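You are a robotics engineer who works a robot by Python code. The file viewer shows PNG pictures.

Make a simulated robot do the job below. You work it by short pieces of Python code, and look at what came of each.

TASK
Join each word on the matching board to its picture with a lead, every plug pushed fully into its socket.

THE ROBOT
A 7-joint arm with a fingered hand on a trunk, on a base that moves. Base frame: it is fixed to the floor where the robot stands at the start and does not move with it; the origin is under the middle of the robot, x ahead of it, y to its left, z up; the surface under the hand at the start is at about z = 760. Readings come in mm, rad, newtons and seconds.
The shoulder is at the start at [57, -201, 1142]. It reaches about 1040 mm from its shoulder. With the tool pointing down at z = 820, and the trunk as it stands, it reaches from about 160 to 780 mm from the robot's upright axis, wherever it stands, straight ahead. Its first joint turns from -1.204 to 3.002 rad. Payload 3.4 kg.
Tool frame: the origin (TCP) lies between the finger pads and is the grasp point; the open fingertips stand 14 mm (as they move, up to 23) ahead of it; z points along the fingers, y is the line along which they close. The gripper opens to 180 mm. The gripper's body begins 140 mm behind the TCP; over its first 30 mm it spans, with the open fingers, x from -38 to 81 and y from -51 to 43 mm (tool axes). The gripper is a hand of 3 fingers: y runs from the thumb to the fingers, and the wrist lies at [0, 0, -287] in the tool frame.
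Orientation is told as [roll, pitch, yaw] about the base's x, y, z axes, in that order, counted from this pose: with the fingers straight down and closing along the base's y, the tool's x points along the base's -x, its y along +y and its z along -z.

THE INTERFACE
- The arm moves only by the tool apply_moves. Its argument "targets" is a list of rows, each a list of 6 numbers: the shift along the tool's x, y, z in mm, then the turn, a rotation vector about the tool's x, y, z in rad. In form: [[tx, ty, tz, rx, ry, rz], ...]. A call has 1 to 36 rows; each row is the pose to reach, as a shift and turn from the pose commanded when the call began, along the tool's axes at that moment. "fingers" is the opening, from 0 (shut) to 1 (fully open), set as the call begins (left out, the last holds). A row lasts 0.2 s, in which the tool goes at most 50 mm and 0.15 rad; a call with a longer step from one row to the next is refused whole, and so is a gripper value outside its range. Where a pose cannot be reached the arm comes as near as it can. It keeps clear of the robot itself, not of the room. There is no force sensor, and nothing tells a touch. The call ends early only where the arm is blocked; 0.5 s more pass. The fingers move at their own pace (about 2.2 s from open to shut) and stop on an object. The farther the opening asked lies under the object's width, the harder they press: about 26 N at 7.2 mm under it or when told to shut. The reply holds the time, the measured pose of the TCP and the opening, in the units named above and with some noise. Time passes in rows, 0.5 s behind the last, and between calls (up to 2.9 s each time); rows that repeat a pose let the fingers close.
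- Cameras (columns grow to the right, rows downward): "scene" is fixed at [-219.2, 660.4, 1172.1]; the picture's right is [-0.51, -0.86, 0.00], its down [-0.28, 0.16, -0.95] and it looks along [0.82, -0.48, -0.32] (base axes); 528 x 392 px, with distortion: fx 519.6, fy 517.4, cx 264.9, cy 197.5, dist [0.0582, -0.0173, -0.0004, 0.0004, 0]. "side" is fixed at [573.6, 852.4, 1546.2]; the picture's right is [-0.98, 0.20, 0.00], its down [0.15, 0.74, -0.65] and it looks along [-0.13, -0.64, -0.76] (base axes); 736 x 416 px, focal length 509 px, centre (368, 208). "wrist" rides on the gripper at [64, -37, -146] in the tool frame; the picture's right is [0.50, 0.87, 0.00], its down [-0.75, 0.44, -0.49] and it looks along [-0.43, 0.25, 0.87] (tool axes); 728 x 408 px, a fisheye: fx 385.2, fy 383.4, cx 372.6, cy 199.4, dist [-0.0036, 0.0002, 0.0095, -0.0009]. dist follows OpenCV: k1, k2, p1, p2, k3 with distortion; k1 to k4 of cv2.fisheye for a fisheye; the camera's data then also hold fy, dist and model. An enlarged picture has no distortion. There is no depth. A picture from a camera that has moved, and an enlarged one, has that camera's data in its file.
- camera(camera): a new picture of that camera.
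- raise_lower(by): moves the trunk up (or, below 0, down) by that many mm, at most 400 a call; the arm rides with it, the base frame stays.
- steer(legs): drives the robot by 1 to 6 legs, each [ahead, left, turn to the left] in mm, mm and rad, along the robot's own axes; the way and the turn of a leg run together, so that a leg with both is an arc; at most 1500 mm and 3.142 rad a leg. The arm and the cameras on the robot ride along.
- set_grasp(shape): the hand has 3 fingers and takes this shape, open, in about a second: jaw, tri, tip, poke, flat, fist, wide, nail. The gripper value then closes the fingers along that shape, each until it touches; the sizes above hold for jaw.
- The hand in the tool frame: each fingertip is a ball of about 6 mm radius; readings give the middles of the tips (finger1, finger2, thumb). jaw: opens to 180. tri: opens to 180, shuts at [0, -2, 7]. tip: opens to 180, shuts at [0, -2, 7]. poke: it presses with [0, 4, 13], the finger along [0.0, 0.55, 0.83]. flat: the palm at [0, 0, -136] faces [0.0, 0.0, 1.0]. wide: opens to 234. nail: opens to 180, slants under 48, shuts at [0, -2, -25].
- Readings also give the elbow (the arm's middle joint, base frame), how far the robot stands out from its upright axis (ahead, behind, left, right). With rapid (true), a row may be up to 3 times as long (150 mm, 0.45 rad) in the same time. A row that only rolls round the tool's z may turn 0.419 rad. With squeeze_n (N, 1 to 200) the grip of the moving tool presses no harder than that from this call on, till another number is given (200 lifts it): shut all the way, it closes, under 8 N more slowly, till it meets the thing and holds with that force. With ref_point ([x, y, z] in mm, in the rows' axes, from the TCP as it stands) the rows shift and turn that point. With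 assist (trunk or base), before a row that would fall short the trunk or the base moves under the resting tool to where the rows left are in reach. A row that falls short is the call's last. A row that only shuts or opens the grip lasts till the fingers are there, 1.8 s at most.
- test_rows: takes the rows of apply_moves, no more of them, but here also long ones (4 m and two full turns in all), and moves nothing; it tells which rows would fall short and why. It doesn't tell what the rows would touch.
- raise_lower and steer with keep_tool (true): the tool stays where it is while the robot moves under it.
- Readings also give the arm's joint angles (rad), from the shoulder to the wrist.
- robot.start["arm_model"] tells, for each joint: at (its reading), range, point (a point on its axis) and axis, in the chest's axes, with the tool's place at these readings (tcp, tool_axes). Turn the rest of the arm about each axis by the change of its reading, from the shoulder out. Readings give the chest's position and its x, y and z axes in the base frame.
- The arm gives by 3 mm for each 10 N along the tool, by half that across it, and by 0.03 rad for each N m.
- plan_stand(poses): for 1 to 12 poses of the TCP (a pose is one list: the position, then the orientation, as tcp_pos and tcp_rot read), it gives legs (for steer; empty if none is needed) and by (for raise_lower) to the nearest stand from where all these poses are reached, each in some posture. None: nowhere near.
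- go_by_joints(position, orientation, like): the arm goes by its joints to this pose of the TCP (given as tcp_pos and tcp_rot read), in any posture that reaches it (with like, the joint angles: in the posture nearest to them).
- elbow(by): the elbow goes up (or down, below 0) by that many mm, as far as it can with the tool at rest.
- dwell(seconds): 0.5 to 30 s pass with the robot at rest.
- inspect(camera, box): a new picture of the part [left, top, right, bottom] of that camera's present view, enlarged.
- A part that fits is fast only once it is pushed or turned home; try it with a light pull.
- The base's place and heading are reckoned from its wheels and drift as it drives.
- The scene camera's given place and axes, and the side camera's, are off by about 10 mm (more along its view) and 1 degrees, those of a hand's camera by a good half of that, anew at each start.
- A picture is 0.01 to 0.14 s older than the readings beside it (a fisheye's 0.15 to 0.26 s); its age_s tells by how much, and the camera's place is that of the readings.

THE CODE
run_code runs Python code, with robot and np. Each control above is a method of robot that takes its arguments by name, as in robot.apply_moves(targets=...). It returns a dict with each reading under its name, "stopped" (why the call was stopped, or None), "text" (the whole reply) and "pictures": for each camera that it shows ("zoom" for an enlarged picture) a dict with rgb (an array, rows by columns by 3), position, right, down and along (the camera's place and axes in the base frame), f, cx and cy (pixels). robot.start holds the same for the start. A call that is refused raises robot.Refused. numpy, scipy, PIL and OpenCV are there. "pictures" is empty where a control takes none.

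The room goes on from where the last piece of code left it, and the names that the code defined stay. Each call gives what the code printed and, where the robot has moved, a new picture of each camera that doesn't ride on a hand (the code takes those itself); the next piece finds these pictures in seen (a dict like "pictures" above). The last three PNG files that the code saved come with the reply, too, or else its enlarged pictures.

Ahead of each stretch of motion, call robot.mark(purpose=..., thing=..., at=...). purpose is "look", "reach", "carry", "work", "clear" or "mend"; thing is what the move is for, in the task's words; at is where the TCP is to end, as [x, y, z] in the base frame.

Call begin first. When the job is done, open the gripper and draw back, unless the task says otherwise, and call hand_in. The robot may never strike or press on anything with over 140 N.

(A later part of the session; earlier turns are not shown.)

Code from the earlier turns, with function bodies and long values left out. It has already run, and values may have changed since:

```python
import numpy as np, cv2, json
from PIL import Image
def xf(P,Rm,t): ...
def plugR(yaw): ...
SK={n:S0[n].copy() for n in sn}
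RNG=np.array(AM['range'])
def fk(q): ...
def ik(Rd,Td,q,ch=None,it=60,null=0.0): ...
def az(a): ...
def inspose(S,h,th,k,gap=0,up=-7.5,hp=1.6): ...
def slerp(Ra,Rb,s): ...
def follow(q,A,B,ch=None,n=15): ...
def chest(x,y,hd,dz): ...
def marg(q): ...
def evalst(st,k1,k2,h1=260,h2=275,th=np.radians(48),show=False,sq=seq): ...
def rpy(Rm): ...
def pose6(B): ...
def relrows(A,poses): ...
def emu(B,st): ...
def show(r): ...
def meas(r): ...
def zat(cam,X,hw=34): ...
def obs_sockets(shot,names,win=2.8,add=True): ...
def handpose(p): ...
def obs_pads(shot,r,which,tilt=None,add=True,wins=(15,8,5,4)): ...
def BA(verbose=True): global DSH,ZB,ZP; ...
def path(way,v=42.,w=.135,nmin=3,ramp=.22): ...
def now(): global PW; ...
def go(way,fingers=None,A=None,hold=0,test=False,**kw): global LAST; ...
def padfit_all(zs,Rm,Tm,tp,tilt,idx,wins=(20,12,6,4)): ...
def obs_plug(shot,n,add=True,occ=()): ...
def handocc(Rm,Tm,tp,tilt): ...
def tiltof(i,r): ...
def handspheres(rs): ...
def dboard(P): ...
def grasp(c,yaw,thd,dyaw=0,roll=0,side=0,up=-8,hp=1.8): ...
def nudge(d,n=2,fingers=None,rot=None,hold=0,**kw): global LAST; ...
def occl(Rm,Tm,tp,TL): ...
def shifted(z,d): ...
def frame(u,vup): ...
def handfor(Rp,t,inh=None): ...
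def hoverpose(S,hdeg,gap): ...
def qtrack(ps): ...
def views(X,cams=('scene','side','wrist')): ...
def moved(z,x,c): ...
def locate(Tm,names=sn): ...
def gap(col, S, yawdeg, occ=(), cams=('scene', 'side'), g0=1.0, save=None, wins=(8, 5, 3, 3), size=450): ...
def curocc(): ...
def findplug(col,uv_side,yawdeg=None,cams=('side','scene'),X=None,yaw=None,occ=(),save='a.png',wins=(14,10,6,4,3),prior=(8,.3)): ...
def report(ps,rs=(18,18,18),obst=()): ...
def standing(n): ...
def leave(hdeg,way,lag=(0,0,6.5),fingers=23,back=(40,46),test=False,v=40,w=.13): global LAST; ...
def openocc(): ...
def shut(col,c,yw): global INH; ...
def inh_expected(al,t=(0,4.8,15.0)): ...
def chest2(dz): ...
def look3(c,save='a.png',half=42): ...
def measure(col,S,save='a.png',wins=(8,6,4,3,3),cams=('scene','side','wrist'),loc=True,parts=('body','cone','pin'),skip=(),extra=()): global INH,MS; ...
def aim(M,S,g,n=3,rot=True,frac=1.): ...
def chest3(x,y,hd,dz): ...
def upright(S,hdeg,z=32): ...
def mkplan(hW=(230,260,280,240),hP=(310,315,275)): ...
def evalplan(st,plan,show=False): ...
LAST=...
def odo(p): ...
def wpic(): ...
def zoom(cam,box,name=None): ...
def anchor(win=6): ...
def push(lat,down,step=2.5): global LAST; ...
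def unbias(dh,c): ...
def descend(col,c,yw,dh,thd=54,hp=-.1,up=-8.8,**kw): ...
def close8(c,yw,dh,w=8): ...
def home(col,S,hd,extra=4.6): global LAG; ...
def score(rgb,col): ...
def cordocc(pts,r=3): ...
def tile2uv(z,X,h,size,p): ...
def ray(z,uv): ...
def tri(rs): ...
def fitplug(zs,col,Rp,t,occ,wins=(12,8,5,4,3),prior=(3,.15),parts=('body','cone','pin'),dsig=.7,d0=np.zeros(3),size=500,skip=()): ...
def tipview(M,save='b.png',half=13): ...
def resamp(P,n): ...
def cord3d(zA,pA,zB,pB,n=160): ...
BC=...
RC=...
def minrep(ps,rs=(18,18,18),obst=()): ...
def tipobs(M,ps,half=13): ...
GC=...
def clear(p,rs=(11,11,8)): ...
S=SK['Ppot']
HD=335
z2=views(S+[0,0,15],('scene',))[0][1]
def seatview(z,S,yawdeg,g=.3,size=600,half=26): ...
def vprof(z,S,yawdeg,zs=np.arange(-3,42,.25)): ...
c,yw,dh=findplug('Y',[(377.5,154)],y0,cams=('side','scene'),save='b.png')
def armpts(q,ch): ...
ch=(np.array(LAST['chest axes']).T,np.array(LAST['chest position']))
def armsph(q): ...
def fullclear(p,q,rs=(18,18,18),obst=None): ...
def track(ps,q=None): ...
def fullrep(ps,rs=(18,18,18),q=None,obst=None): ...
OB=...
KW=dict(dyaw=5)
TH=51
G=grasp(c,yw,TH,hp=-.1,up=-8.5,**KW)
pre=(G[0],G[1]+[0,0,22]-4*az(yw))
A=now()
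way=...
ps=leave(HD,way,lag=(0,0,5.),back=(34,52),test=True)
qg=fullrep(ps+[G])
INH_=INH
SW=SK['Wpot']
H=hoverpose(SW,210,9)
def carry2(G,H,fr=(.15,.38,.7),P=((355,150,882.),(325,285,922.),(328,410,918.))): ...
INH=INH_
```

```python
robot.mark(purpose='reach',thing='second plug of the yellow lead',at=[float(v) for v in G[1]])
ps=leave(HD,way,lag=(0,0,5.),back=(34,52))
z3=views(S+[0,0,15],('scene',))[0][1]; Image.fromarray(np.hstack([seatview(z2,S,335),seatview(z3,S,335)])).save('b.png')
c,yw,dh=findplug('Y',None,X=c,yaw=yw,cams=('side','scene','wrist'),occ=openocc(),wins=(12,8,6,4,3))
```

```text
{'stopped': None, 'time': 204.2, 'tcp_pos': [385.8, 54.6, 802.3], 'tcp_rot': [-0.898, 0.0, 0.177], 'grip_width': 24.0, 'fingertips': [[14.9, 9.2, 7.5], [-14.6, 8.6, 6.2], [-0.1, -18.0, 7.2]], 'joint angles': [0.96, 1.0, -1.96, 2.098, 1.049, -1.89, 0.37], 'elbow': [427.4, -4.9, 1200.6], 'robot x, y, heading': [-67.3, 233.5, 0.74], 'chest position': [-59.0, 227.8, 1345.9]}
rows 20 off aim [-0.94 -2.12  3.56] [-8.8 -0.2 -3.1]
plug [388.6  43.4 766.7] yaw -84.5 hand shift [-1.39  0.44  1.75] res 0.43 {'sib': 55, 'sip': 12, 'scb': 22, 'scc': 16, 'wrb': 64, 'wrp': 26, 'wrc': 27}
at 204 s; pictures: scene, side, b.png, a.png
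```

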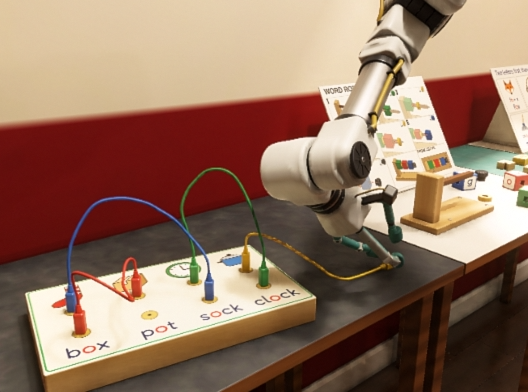

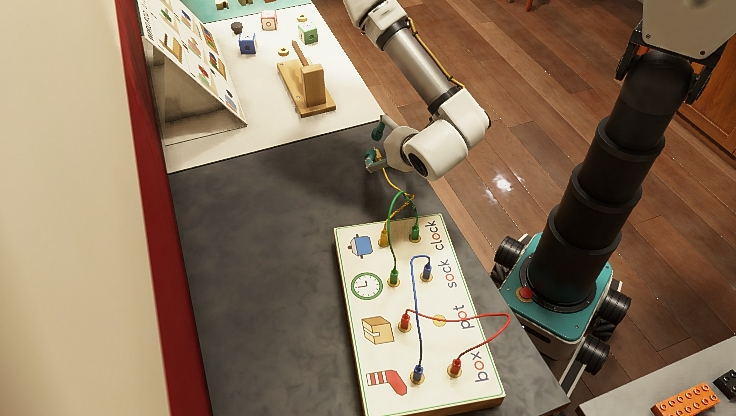

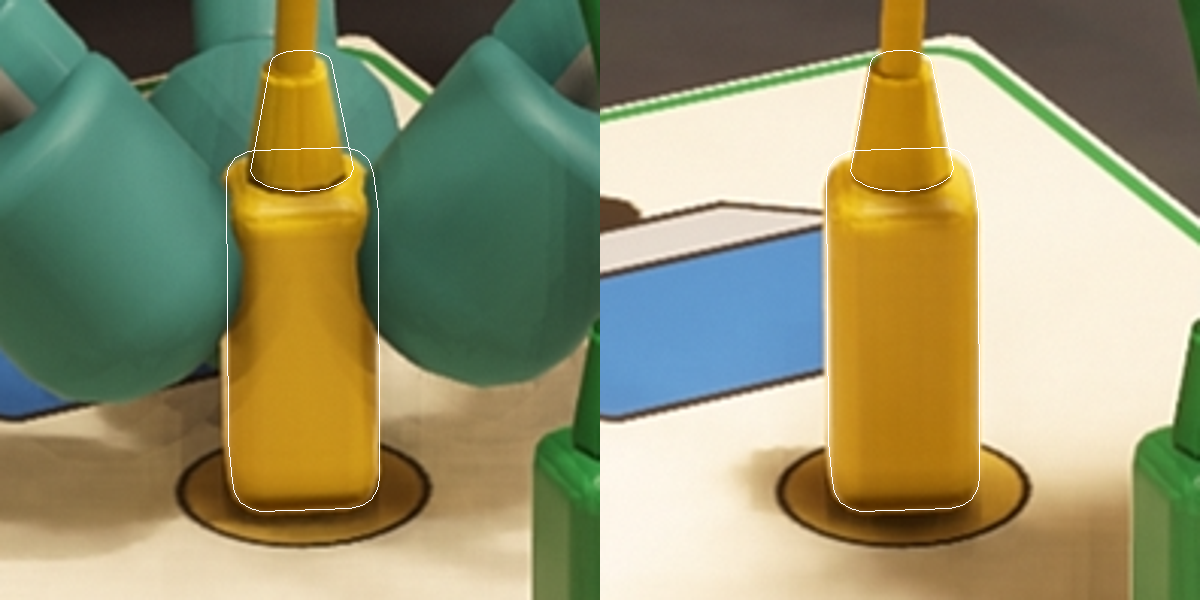

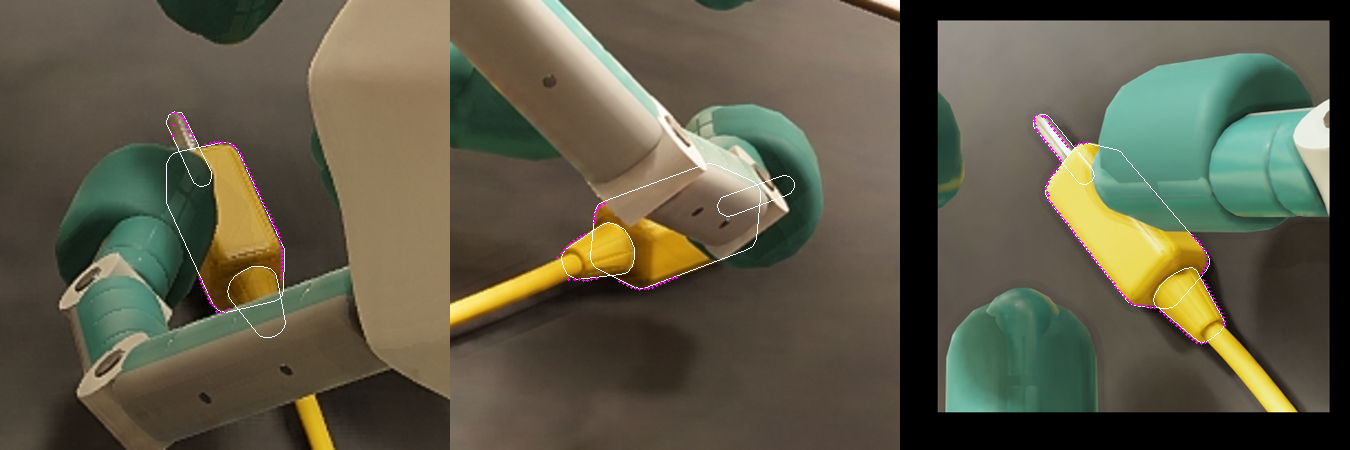

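```python
c,yw,dh,tp=descend('Y',c,yw,dh,thd=TH,up=-7.8,hp=.3,**KW)
```

```text
{'stopped': None, 'time': 205.9, 'tcp_pos': [386.5, 52.7, 776.2], 'tcp_rot': [-0.886, 0.001, 0.183], 'grip_width': 22.9, 'fingertips': [[15.0, 8.2, 7.4], [-15.1, 7.7, 6.6], [-0.1, -18.0, 7.2]], 'joint angles': [0.927, 0.976, -1.97, 2.039, 1.012, -1.84, 0.353], 'elbow': [424.8, -1.8, 1190.4], 'robot x, y, heading': [-67.4, 233.5, 0.74], 'chest position': [-59.3, 228.0, 1345.9]}
rows 6 off aim [0.83 1.4  0.93] [2.2 1.4 1. ]
plug [388.3  43.4 766.7] yaw -82.6 hand shift [-0.31 -0.13 -0.44] res 0.48 {'sib': 66, 'sic': 15, 'scb': 38, 'scp': 18, 'wrb': 7, 'wrp': 10}
tips in plug frame
 [[ -7.5 -12.6  -1.7]
 [ -9.4  17.4  -0.8]
 [  8.    3.4  18.8]]
at 206 s; pictures: scene, side, a.png
```

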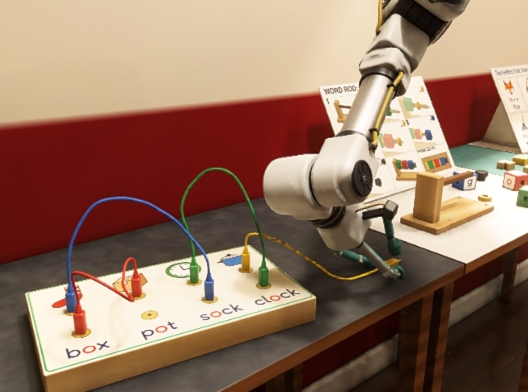

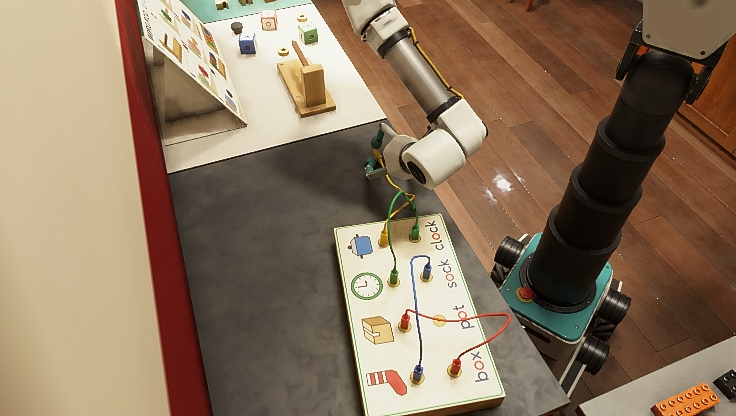

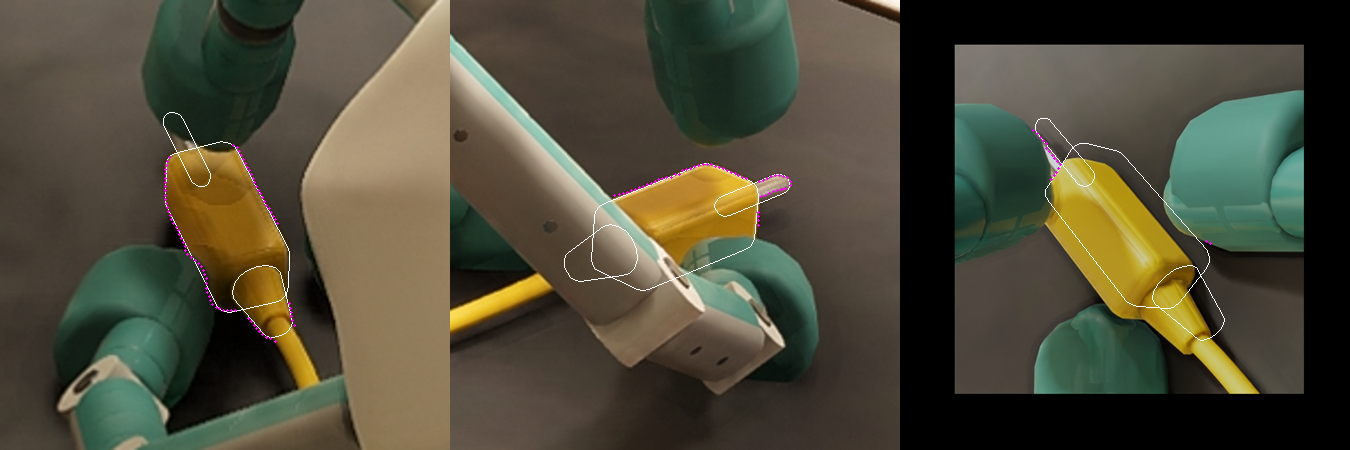

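```python
c,yw,d2=findplug('Y',None,X=c,yaw=yw,cams=('side','scene','wrist'),occ=openocc(),wins=(26,18,10,6,4,3))
dh=unbias(d2,c); Rm,Tm=now(); tp=((np.array(LAST['fingertips'])@Rm.T+Tm+dh-c)@plugR(yw)); print(tp.round(1)); print(Tm, LAST['tcp_pos'])
```

```text
plug [388.4  43.4 766.7] yaw -82.7 hand shift [-3.6  -0.26 -0.4 ] res 0.37 {'sib': 66, 'sic': 15, 'scb': 38, 'scp': 18, 'wrb': 70, 'wrp': 12, 'wrc': 26}
[[ -7.8 -16.   -1.6]
 [ -9.8  14.1  -0.8]
 [  7.7   0.1  18.8]]
[389.017  53.577 777.937] [386.5, 52.7, 776.2]
at 206 s; pictures: a.png
```

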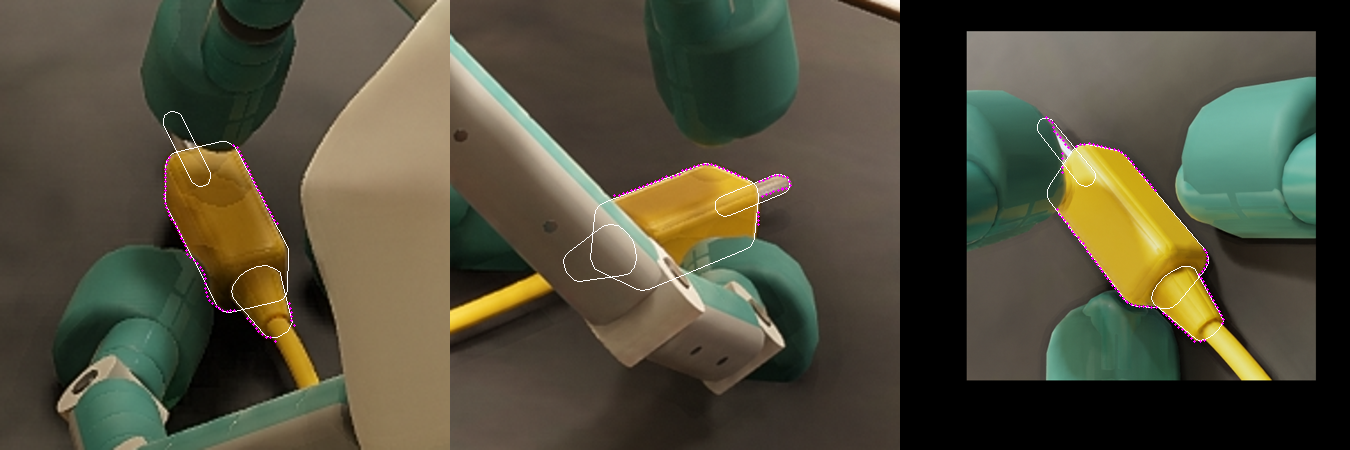

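```python
B=nudge(plugR(yw)@np.array([0,.8,0]),n=1,fingers=8.2)
A=now(); INH=inh_expected(36.5,(0,1,14.3))
M=measure('Y',None,loc=False,wins=(20,14,10,6,4,3))
print('plug centre',(M['t']-c).round(2),'axis',M['Rp'][:,0].round(3)); print(INH[1],INH[0].round(3)); print(((np.array(LAST['fingertips'])-INH[1])@INH[0]).round(1))
```

```text
None 207.3 moved [-1.89  0.3  -2.59] [ 0.1  2.3 -1.4] asked [0.79 0.1  0.  ] grip 14.3 [[10.7, 3.1, 5.6], [-9.0, 2.0, 6.1], [0.7, -3.7, 3.0]]
fit res 0.37 hand shift [-0.35 -1.17  0.25] {'scb': 1, 'scp': 16, 'sib': 12, 'sic': 12, 'wrb': 19, 'wrc': 26, 'wrp': 9}
in-hand change [ 0.97 -1.43 -1.49] [-1.3  2.4 -5.8] alpha 35.1
plug centre [-0.73 -0.88  1.13] axis [ 0.206 -0.976 -0.071]
[ 0.974 -0.426 12.81 ] [[-0.026 -0.994 -0.105]
 [-0.575  0.101 -0.812]
 [ 0.818  0.04  -0.574]]
[[-8.2 -9.6  0.3]
 [-6.6  9.9  2.9]
 [-6.1 -0.4  8.3]]
at 207 s; pictures: scene, side, a.png
```

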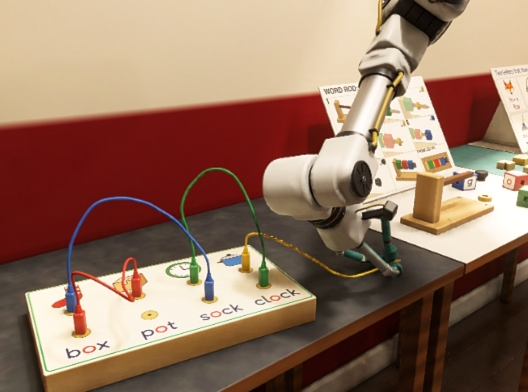

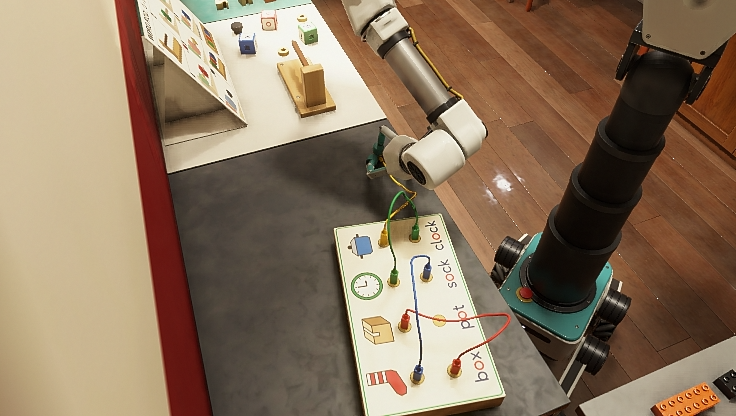

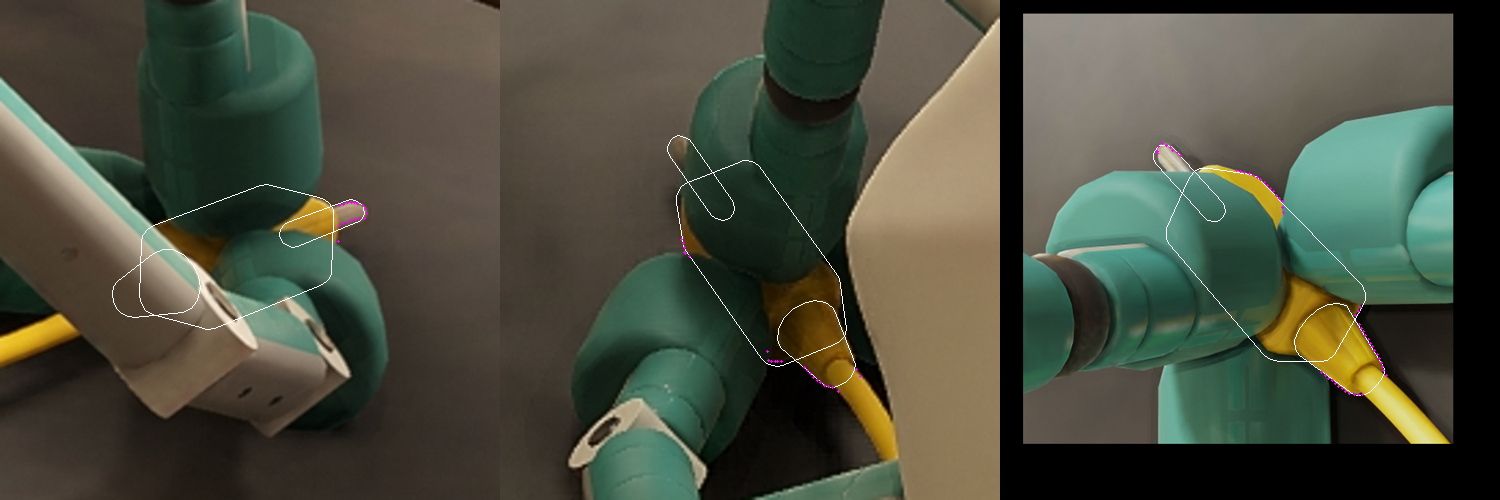

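```python
ch=(np.array(LAST['chest axes']).T,np.array(LAST['chest position']))
S=SK['Wpot']; HD=210; INH=inh_expected(33.5,(0.3,1.5,14.3)); H=hoverpose(S,HD,10)
way=[(A[0],A[1]+[0,0,30]),(slerp(A[0],H[0],.19),np.array([358,145,890.])),(slerp(A[0],H[0],.42),np.array([332,285,945.])),(slerp(A[0],H[0],.72),np.array([335,410,935.])),(H[0],H[1]+[-6,-5,38])]
ps=go(way,test=True); fullrep(ps,rs=(11,11,8))
def plugsph(p):
    Rp=p[0]@INH[0]; t=p[1]+p[0]@INH[1]; return np.array([[*(t+s*Rp[:,0]),r] for s,r in ((-10,9),(0,9),(10,9),(20,2),(28,2))])
for nm,P in OB: print('plug-'+nm,[int((np.linalg.norm(plugsph(p)[:,None,:3]-P[None,:,:3],axis=2)-plugsph(p)[:,3:]-P[None,:,3]).min()) for p in ps])
print([int(np.linalg.norm(p[1]-SK['Ppot']-[0,0,41])) for p in ps])
```

```text
NOT MOVED 19 every row is in reach
fingertips at the last pose, as now bent (base frame): [[366.0, 480.0, 887.0], [375.0, 464.0, 886.0], [364.0, 468.0, 885.0]]
blue [98, 112, 133, 152, 169, 171, 169, 156, 135, 112, 88, 70, 58, 53, 48, 39, 27, 22, 21]
red [186, 198, 216, 233, 253, 256, 252, 233, 209, 183, 154, 130, 110, 95, 80, 66, 52, 39, 35]
green [11, 22, 45, 71, 78, 84, 69, 59, 47, 36, 40, 50, 61, 71, 75, 72, 66, 62, 61]
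plugs [64, 87, 106, 115, 123, 124, 112, 103, 93, 87, 92, 88, 82, 80, 78, 75, 73, 66, 63]
board [71, 89, 115, 120, 120, 113, 116, 119, 127, 128, 126, 125, 122, 118, 110, 98, 84, 74, 71]
table [8, 32, 63, 87, 106, 124, 142, 157, 167, 168, 167, 165, 162, 158, 150, 138, 124, 114, 111]
marg [0.16, 0.12, 0.09, 0.08, 0.09, 0.11, 0.08, 0.07, 0.07, 0.09, 0.1, 0.1, 0.11, 0.11, 0.12, 0.16, 0.2, 0.24, 0.25] err 0.0 q end [ 1.03  0.73 -1.84  2.26  0.29 -1.59  1.93]
plug-blue [337, 333, 312, 281, 250, 221, 192, 164, 137, 108, 85, 65, 52, 47, 45, 47, 53, 55, 56]
plug-red [421, 418, 399, 371, 341, 313, 286, 259, 231, 200, 173, 146, 123, 101, 81, 61, 41, 29, 25]
plug-green [254, 248, 227, 196, 164, 134, 106, 82, 62, 49, 49, 62, 81, 96, 93, 91, 90, 89, 89]
plug-plugs [240, 238, 220, 192, 164, 138, 115, 100, 88, 76, 71, 76, 63, 58, 58, 61, 68, 59, 55]
[263, 259, 242, 217, 193, 174, 160, 152, 148, 145, 147, 155, 164, 173, 179, 182, 183, 183, 183]
at 207 s; pictures: scene, side
```

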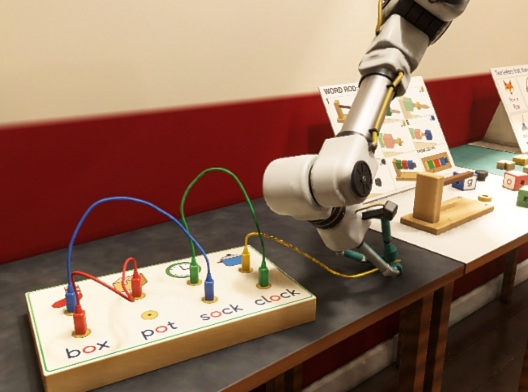

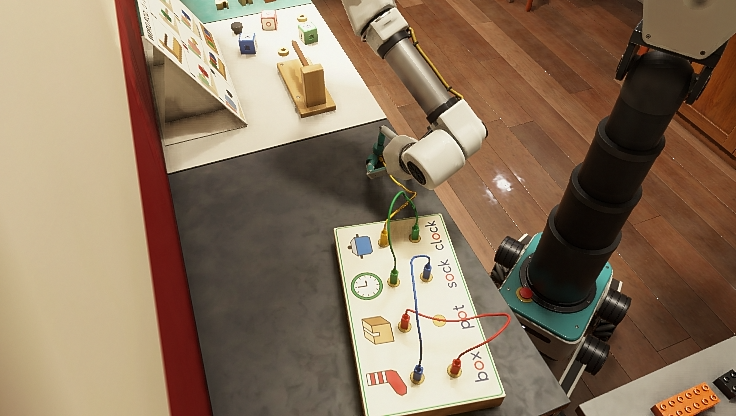

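```python
way=way[:-1]+[(H[0],H[1]+[-4,-3,28]),H]
robot.mark(purpose='carry',thing='yellow lead plug to the socket of the word pot',at=[float(v) for v in H[1]])
ps=go(way); OFF=now()[1]-H[1]
M=measure('Y',S,wins=(12,8,6,4,3,3)); tipview(M)
```

```text
{'stopped': None, 'time': 211.7, 'tcp_pos': [371.1, 474.9, 851.1], 'tcp_rot': [0.585, 0.004, -1.045], 'grip_width': 11.3, 'fingertips': [[9.4, 4.0, 6.4], [-8.4, 4.0, 5.4], [0.1, -5.0, 5.1]], 'joint angles': [0.956, 0.721, -1.827, 2.187, 0.22, -1.534, 1.915], 'elbow': [420.6, 95.5, 1154.6], 'robot x, y, heading': [-67.4, 233.5, 0.74], 'chest position': [-59.6, 230.2, 1342.8]}
rows 19 off aim [-1.23 -0.75  0.62] [3.8 2.  1.1]
located on [('Wbox', [-0.9, 0.1]), ('Wpot', [-1.1, 0.4]), ('Wclock', [-1.4, 2.1]), ('Psock', [-1.2, 0.1]), ('Pclock', [-1.9, 1.2])] shift [ 0.14 -0.24  0.87] [-3.9 -1.3 -1.2] res 0.3
fit res 0.25 hand shift [-0.08  0.15 -0.08] {'scb': 20, 'scc': 15, 'scp': 29, 'sib': 30, 'sip': 12, 'wrb': 24, 'wrc': 19, 'wrp': 5}
in-hand change [0.28 0.13 1.15] [-4.  -0.9  1.5] alpha 29.5
tip - socket [ 1.05  0.78 10.57] axis [ 0.059  0.035 -0.998]
at 212 s; pictures: scene, side, a.png, b.png
```

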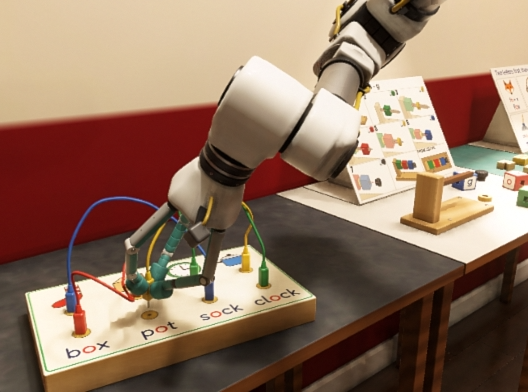

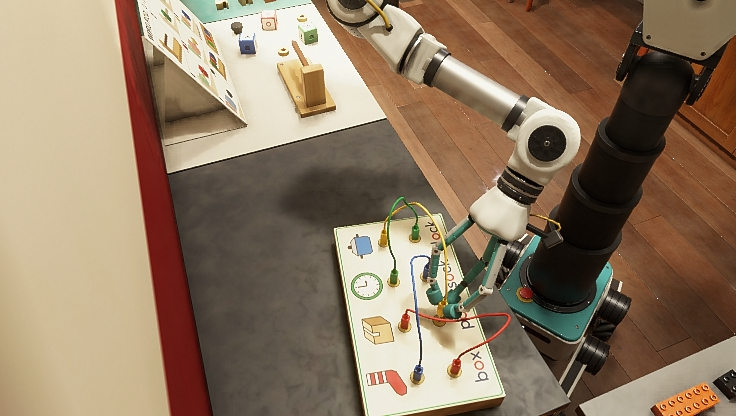

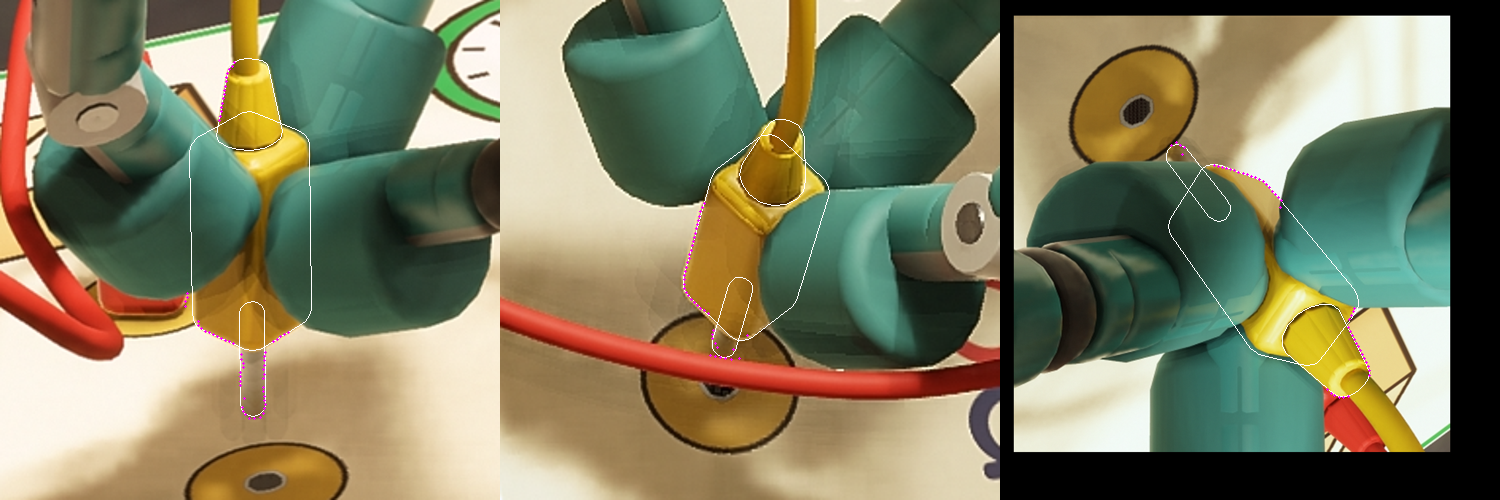

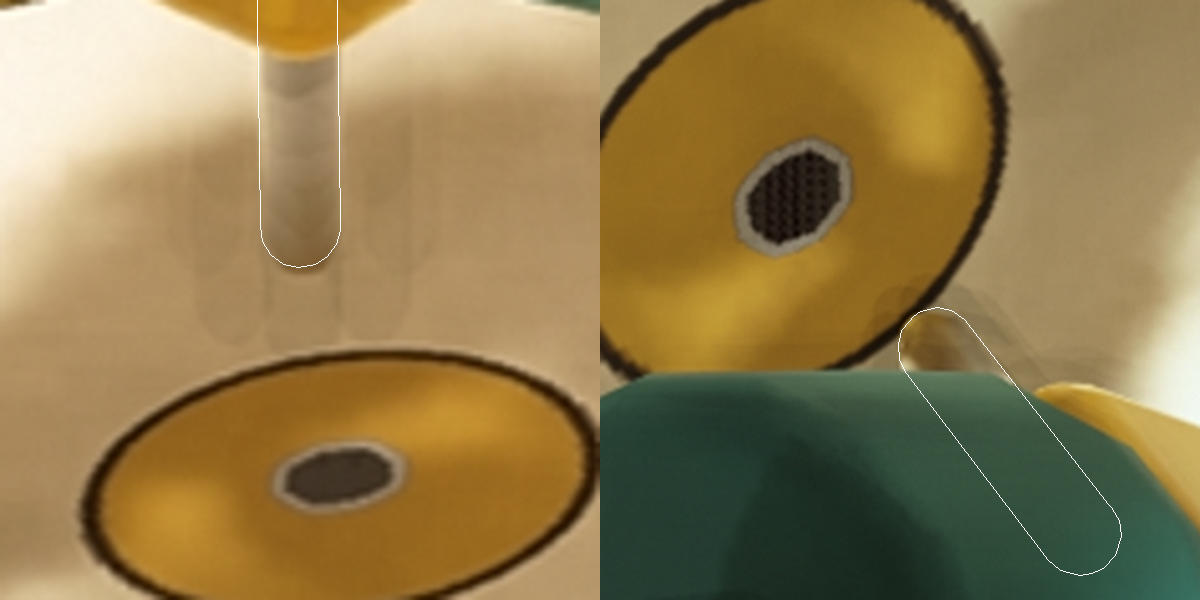

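```python
robot.mark(purpose='work',thing='yellow lead plug into the socket of the word pot',at=[float(v) for v in M['Th']+[1,1,-24]])
aim(M,S+.5*OFF*np.array([1,1,.5])+.3*az(np.radians(HD)),2.0,n=3)
M=measure('Y',S,wins=(6,4,3,3),skip=('wrp','sip')); tipview(M)
```

```text
None 212.8 moved [ 0.95  0.65 -7.63] [-36.7  56.5   1.7] asked [ 0.52  0.14 -7.7 ] grip 12.8 [[9.6, 5.3, 6.3], [-8.4, 4.0, 5.4], [0.5, -5.2, 4.1]]
located on [('Wbox', [-1.9, 0.2]), ('Wpot', [-1.7, 0.9]), ('Psock', [-2.7, 0.2]), ('Pclock', [-2.2, 2.0])] shift [ 0.34 -0.97  1.3 ] [-0.5 -3.1 -2.7] res 0.6
fit res 0.2 hand shift [-0.09  0.12 -0.09] {'scb': 28, 'scc': 15, 'scp': 35, 'sib': 22, 'wrb': 24, 'wrc': 20}
in-hand change [ 0.16 -0.16 -0.53] [1.3 0.2 0.4] alpha 30.8
tip - socket [-1.18 -0.92  3.07] axis [-0.019 -0.004 -1.   ]
at 213 s; pictures: scene, side, a.png, b.png
```

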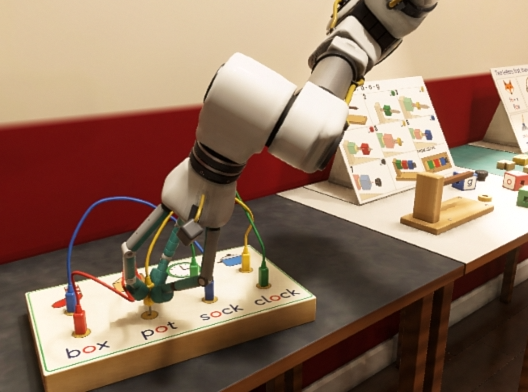

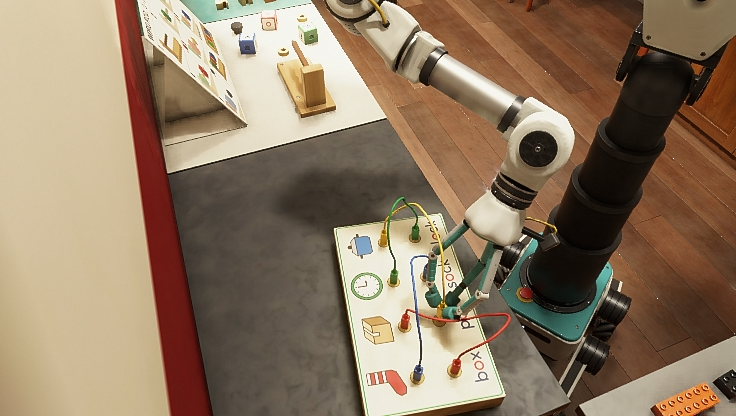

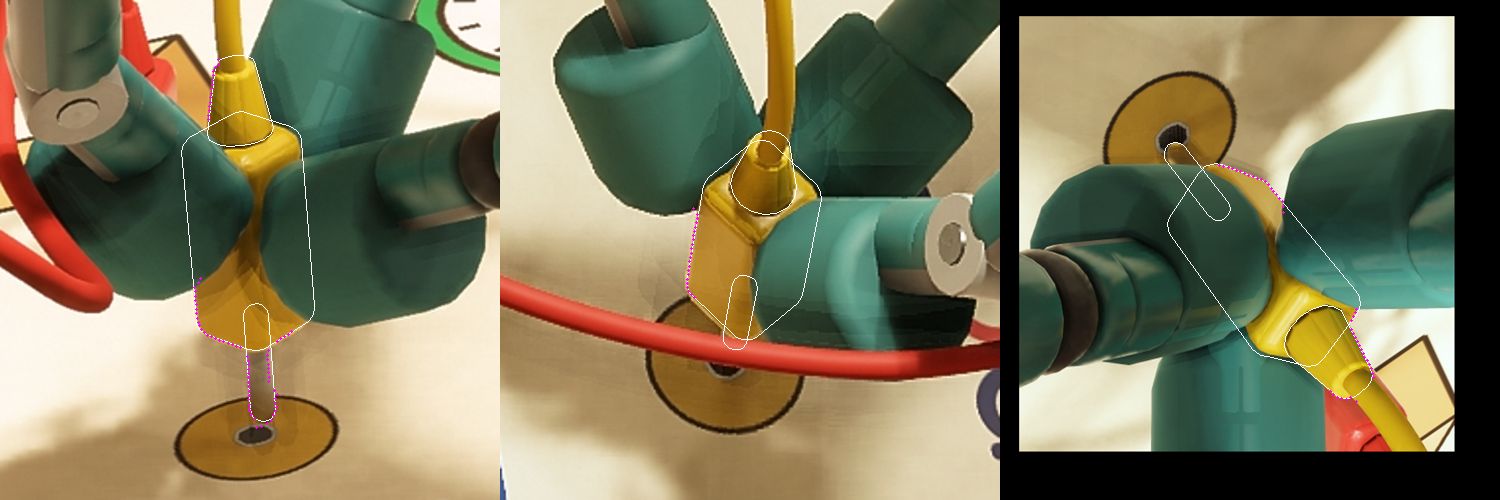

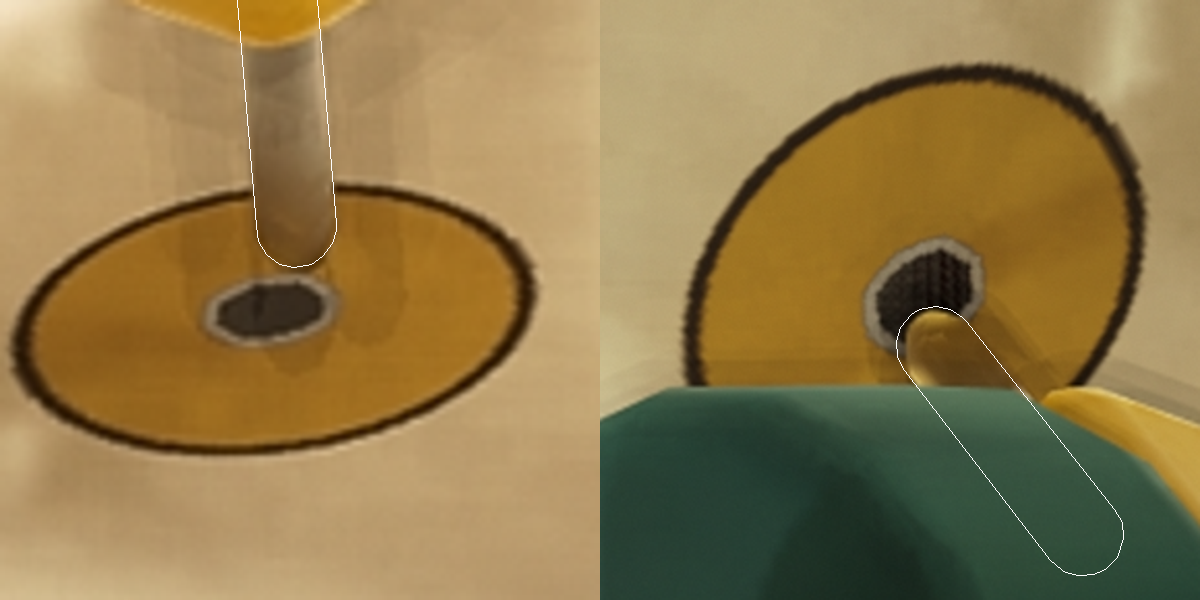

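```python
nudge([1.05,.9,-1.5],n=1)
M=measure('Y',S,wins=(6,4,3,3),skip=('wrp','sip')); tipview(M)
```

```text
None 213.6 moved [ 2.25 -0.65 -0.46] [-0.1  0.5 -0.3] asked [ 1.05  0.9  -1.5 ] grip 13.4 [[9.6, 5.3, 6.3], [-8.9, 2.7, 6.0], [0.5, -5.2, 4.1]]
located on [('Wbox', [0.3, -0.3]), ('Wpot', [0.2, -0.4]), ('Wclock', [0.1, 0.6]), ('Psock', [0.1, -0.3]), ('Pclock', [-0.1, 0.1])] shift [-0.57  0.44  0.26] [-3.  -1.  -1.9] res 0.4
fit res 0.25 hand shift [0.08 0.23 0.13] {'scb': 28, 'scc': 17, 'scp': 35, 'sib': 25, 'wrb': 25, 'wrc': 23}
in-hand change [-0.11  0.11  0.21] [ 0.2 -0.1  0.8] alpha 31.0
tip - socket [ 0.31 -0.03  1.64] axis [-0.027 -0.003 -1.   ]
at 214 s; pictures: scene, side, a.png, b.png
```

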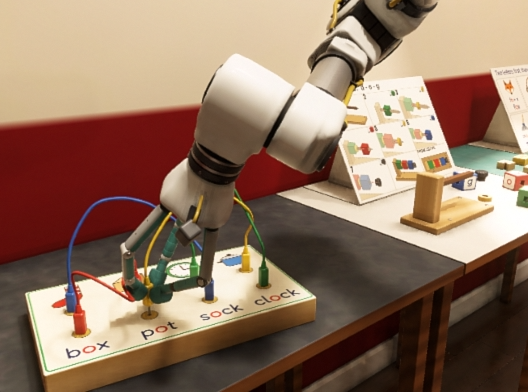

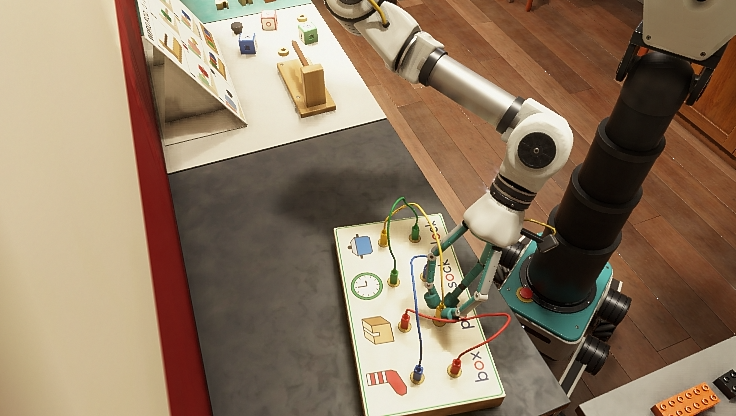

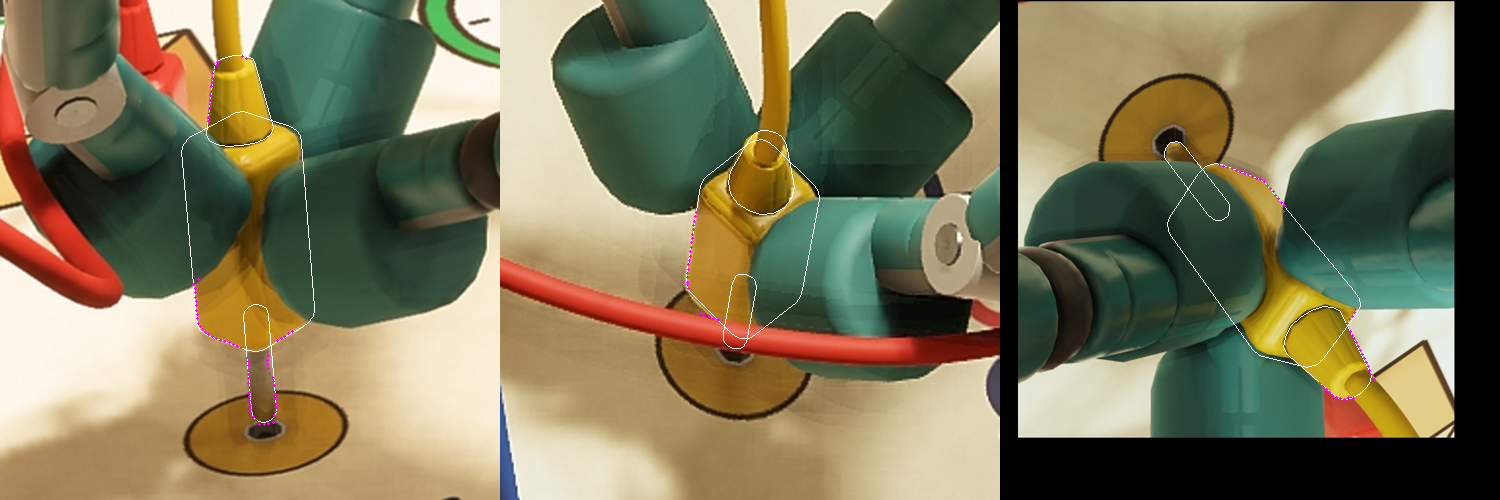

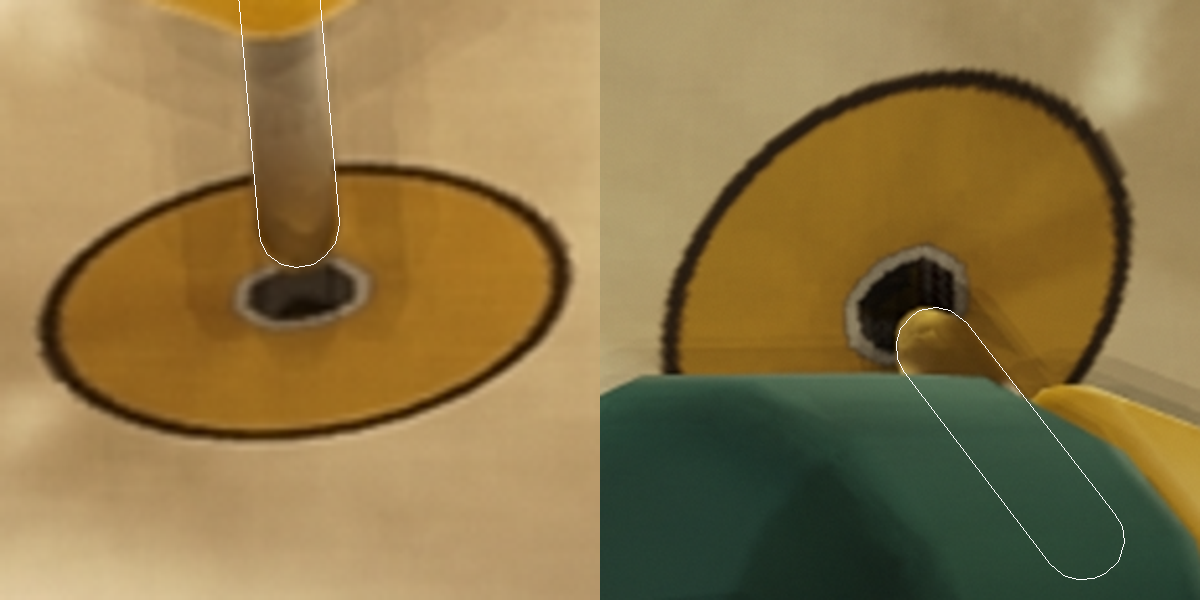

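```python
push(np.array([-.25,0]),9)
M=measure('Y',S,wins=(8,5,4,3,3),parts=('body','cone'))
```

```text
None 215.1 moved [-0.05  1.2  -9.34] asked [-0.25  0.   -9.  ] grip 13.4 [[9.6, 5.3, 6.3], [-8.5, 4.3, 6.3], [-0.8, -4.1, 4.1]]
located on [('Wbox', [-0.9, -0.4]), ('Wpot', [-0.7, 0.4]), ('Psock', [-1.5, -0.2]), ('Pclock', [-1.5, 1.8])] shift [-0.76 -0.37  1.58] [-2.7 -0.6 -3.6] res 0.5
fit res 0.19 hand shift [-0.02 -0.04 -0.  ] {'scb': 25, 'scc': 15, 'sib': 20, 'wrb': 23, 'wrc': 21}
in-hand change [ 0.26  0.01 -1.04] [ 0.8 -0.5  0.2] alpha 31.8
tip - socket [-0.83 -0.26 -5.58] axis [-0.035 -0.014 -0.999]
at 215 s; pictures: scene, side, a.png
```

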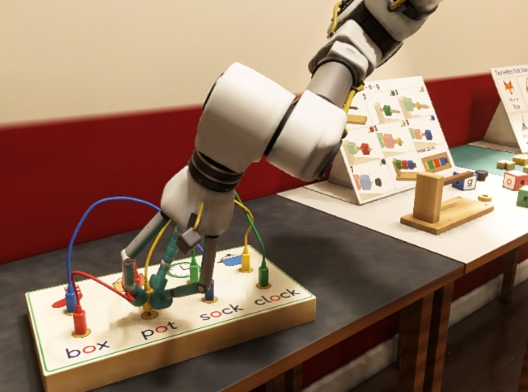

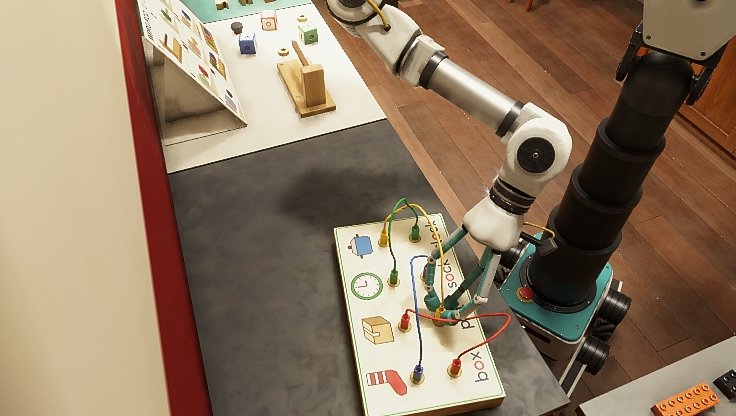

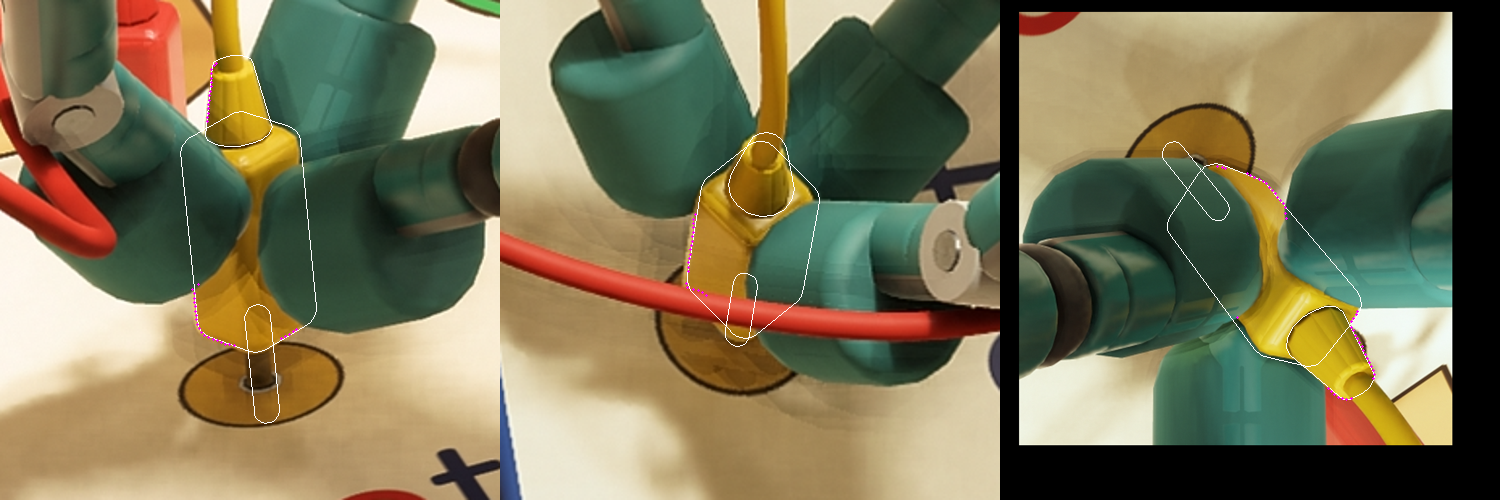

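```python
e=M['tip']-S; hh=az(np.radians(HD))
nudge(-.3*hh*np.array([1,1,0])-[0,0,14+e[2]+4.2],n=5)
zz1=views(S+[0,0,15],('scene','side')); Image.fromarray(np.hstack([seatview(z,S,HD) for _,z in zz1])).save('a.png'); print(now()[1])
```

```text
None 216.5 moved [-1.22  0.77 -8.23] [ 4.4 -0.7 -0.1] asked [  0.26   0.15 -12.62] grip 13.4 [[9.5, 4.0, 6.1], [-8.7, 2.5, 5.9], [0.1, -3.2, 3.0]]
[373.025 476.844 825.155]
at 216 s; pictures: scene, side, a.png
```

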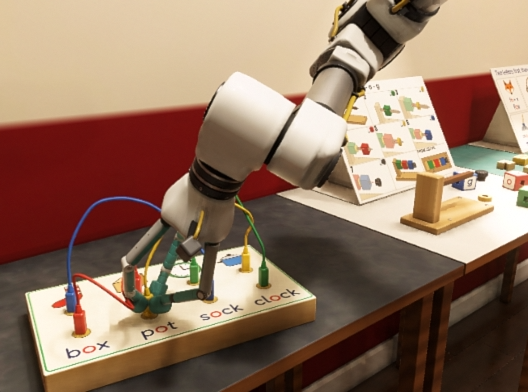

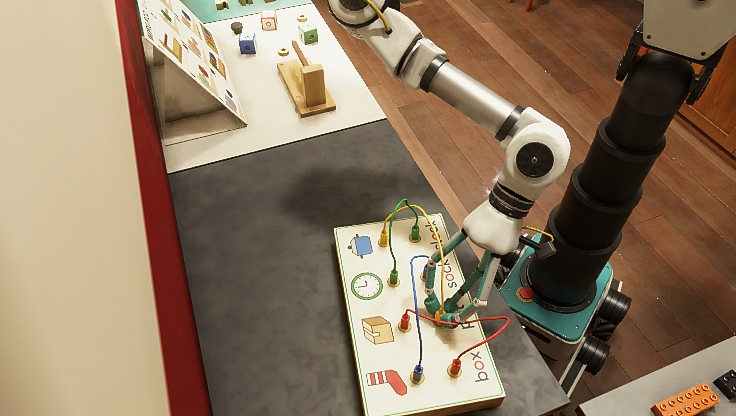

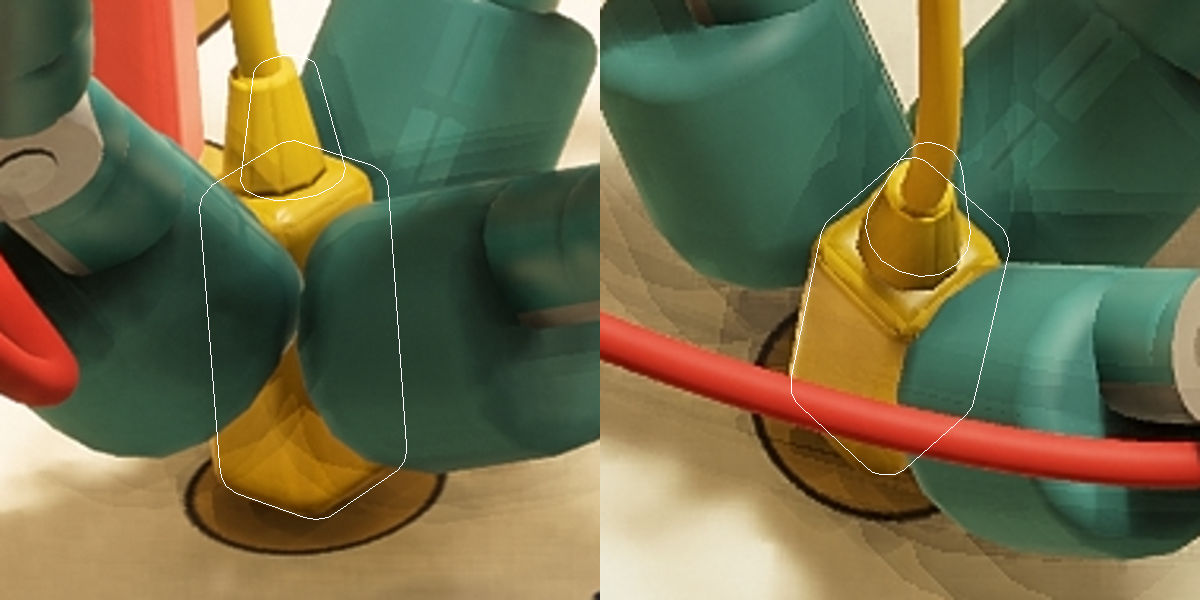

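```python
M=measure('Y',S,wins=(8,5,4,3,3),parts=('body','cone'),extra=[cordocc(RC[36:56],3)][:0])
print('top',(M['t']-25*M['Rp'][:,0]-S).round(2),'shoulder',(M['t']+15*M['Rp'][:,0]-S).round(2))
```

```text
located on [('Wbox', [-2.0, -0.8])] shift [0.89 0.06 0.93] [ 0.7 -0.3 -0.7] res 0.1
fit res 0.3 hand shift [-0.06 -0.29 -0.16] {'scb': 10, 'scc': 18, 'sib': 6, 'wrb': 11, 'wrc': 25}
in-hand change [-0.7   0.57 -0.99] [ 0.  -0.  -4.5] alpha 31.8
tip - socket [  0.51  -0.64 -13.43] axis [-0.014 -0.042 -0.999]
top [ 1.25  1.61 40.52] shoulder [ 0.7  -0.06  0.56]
at 216 s; pictures: a.png
```

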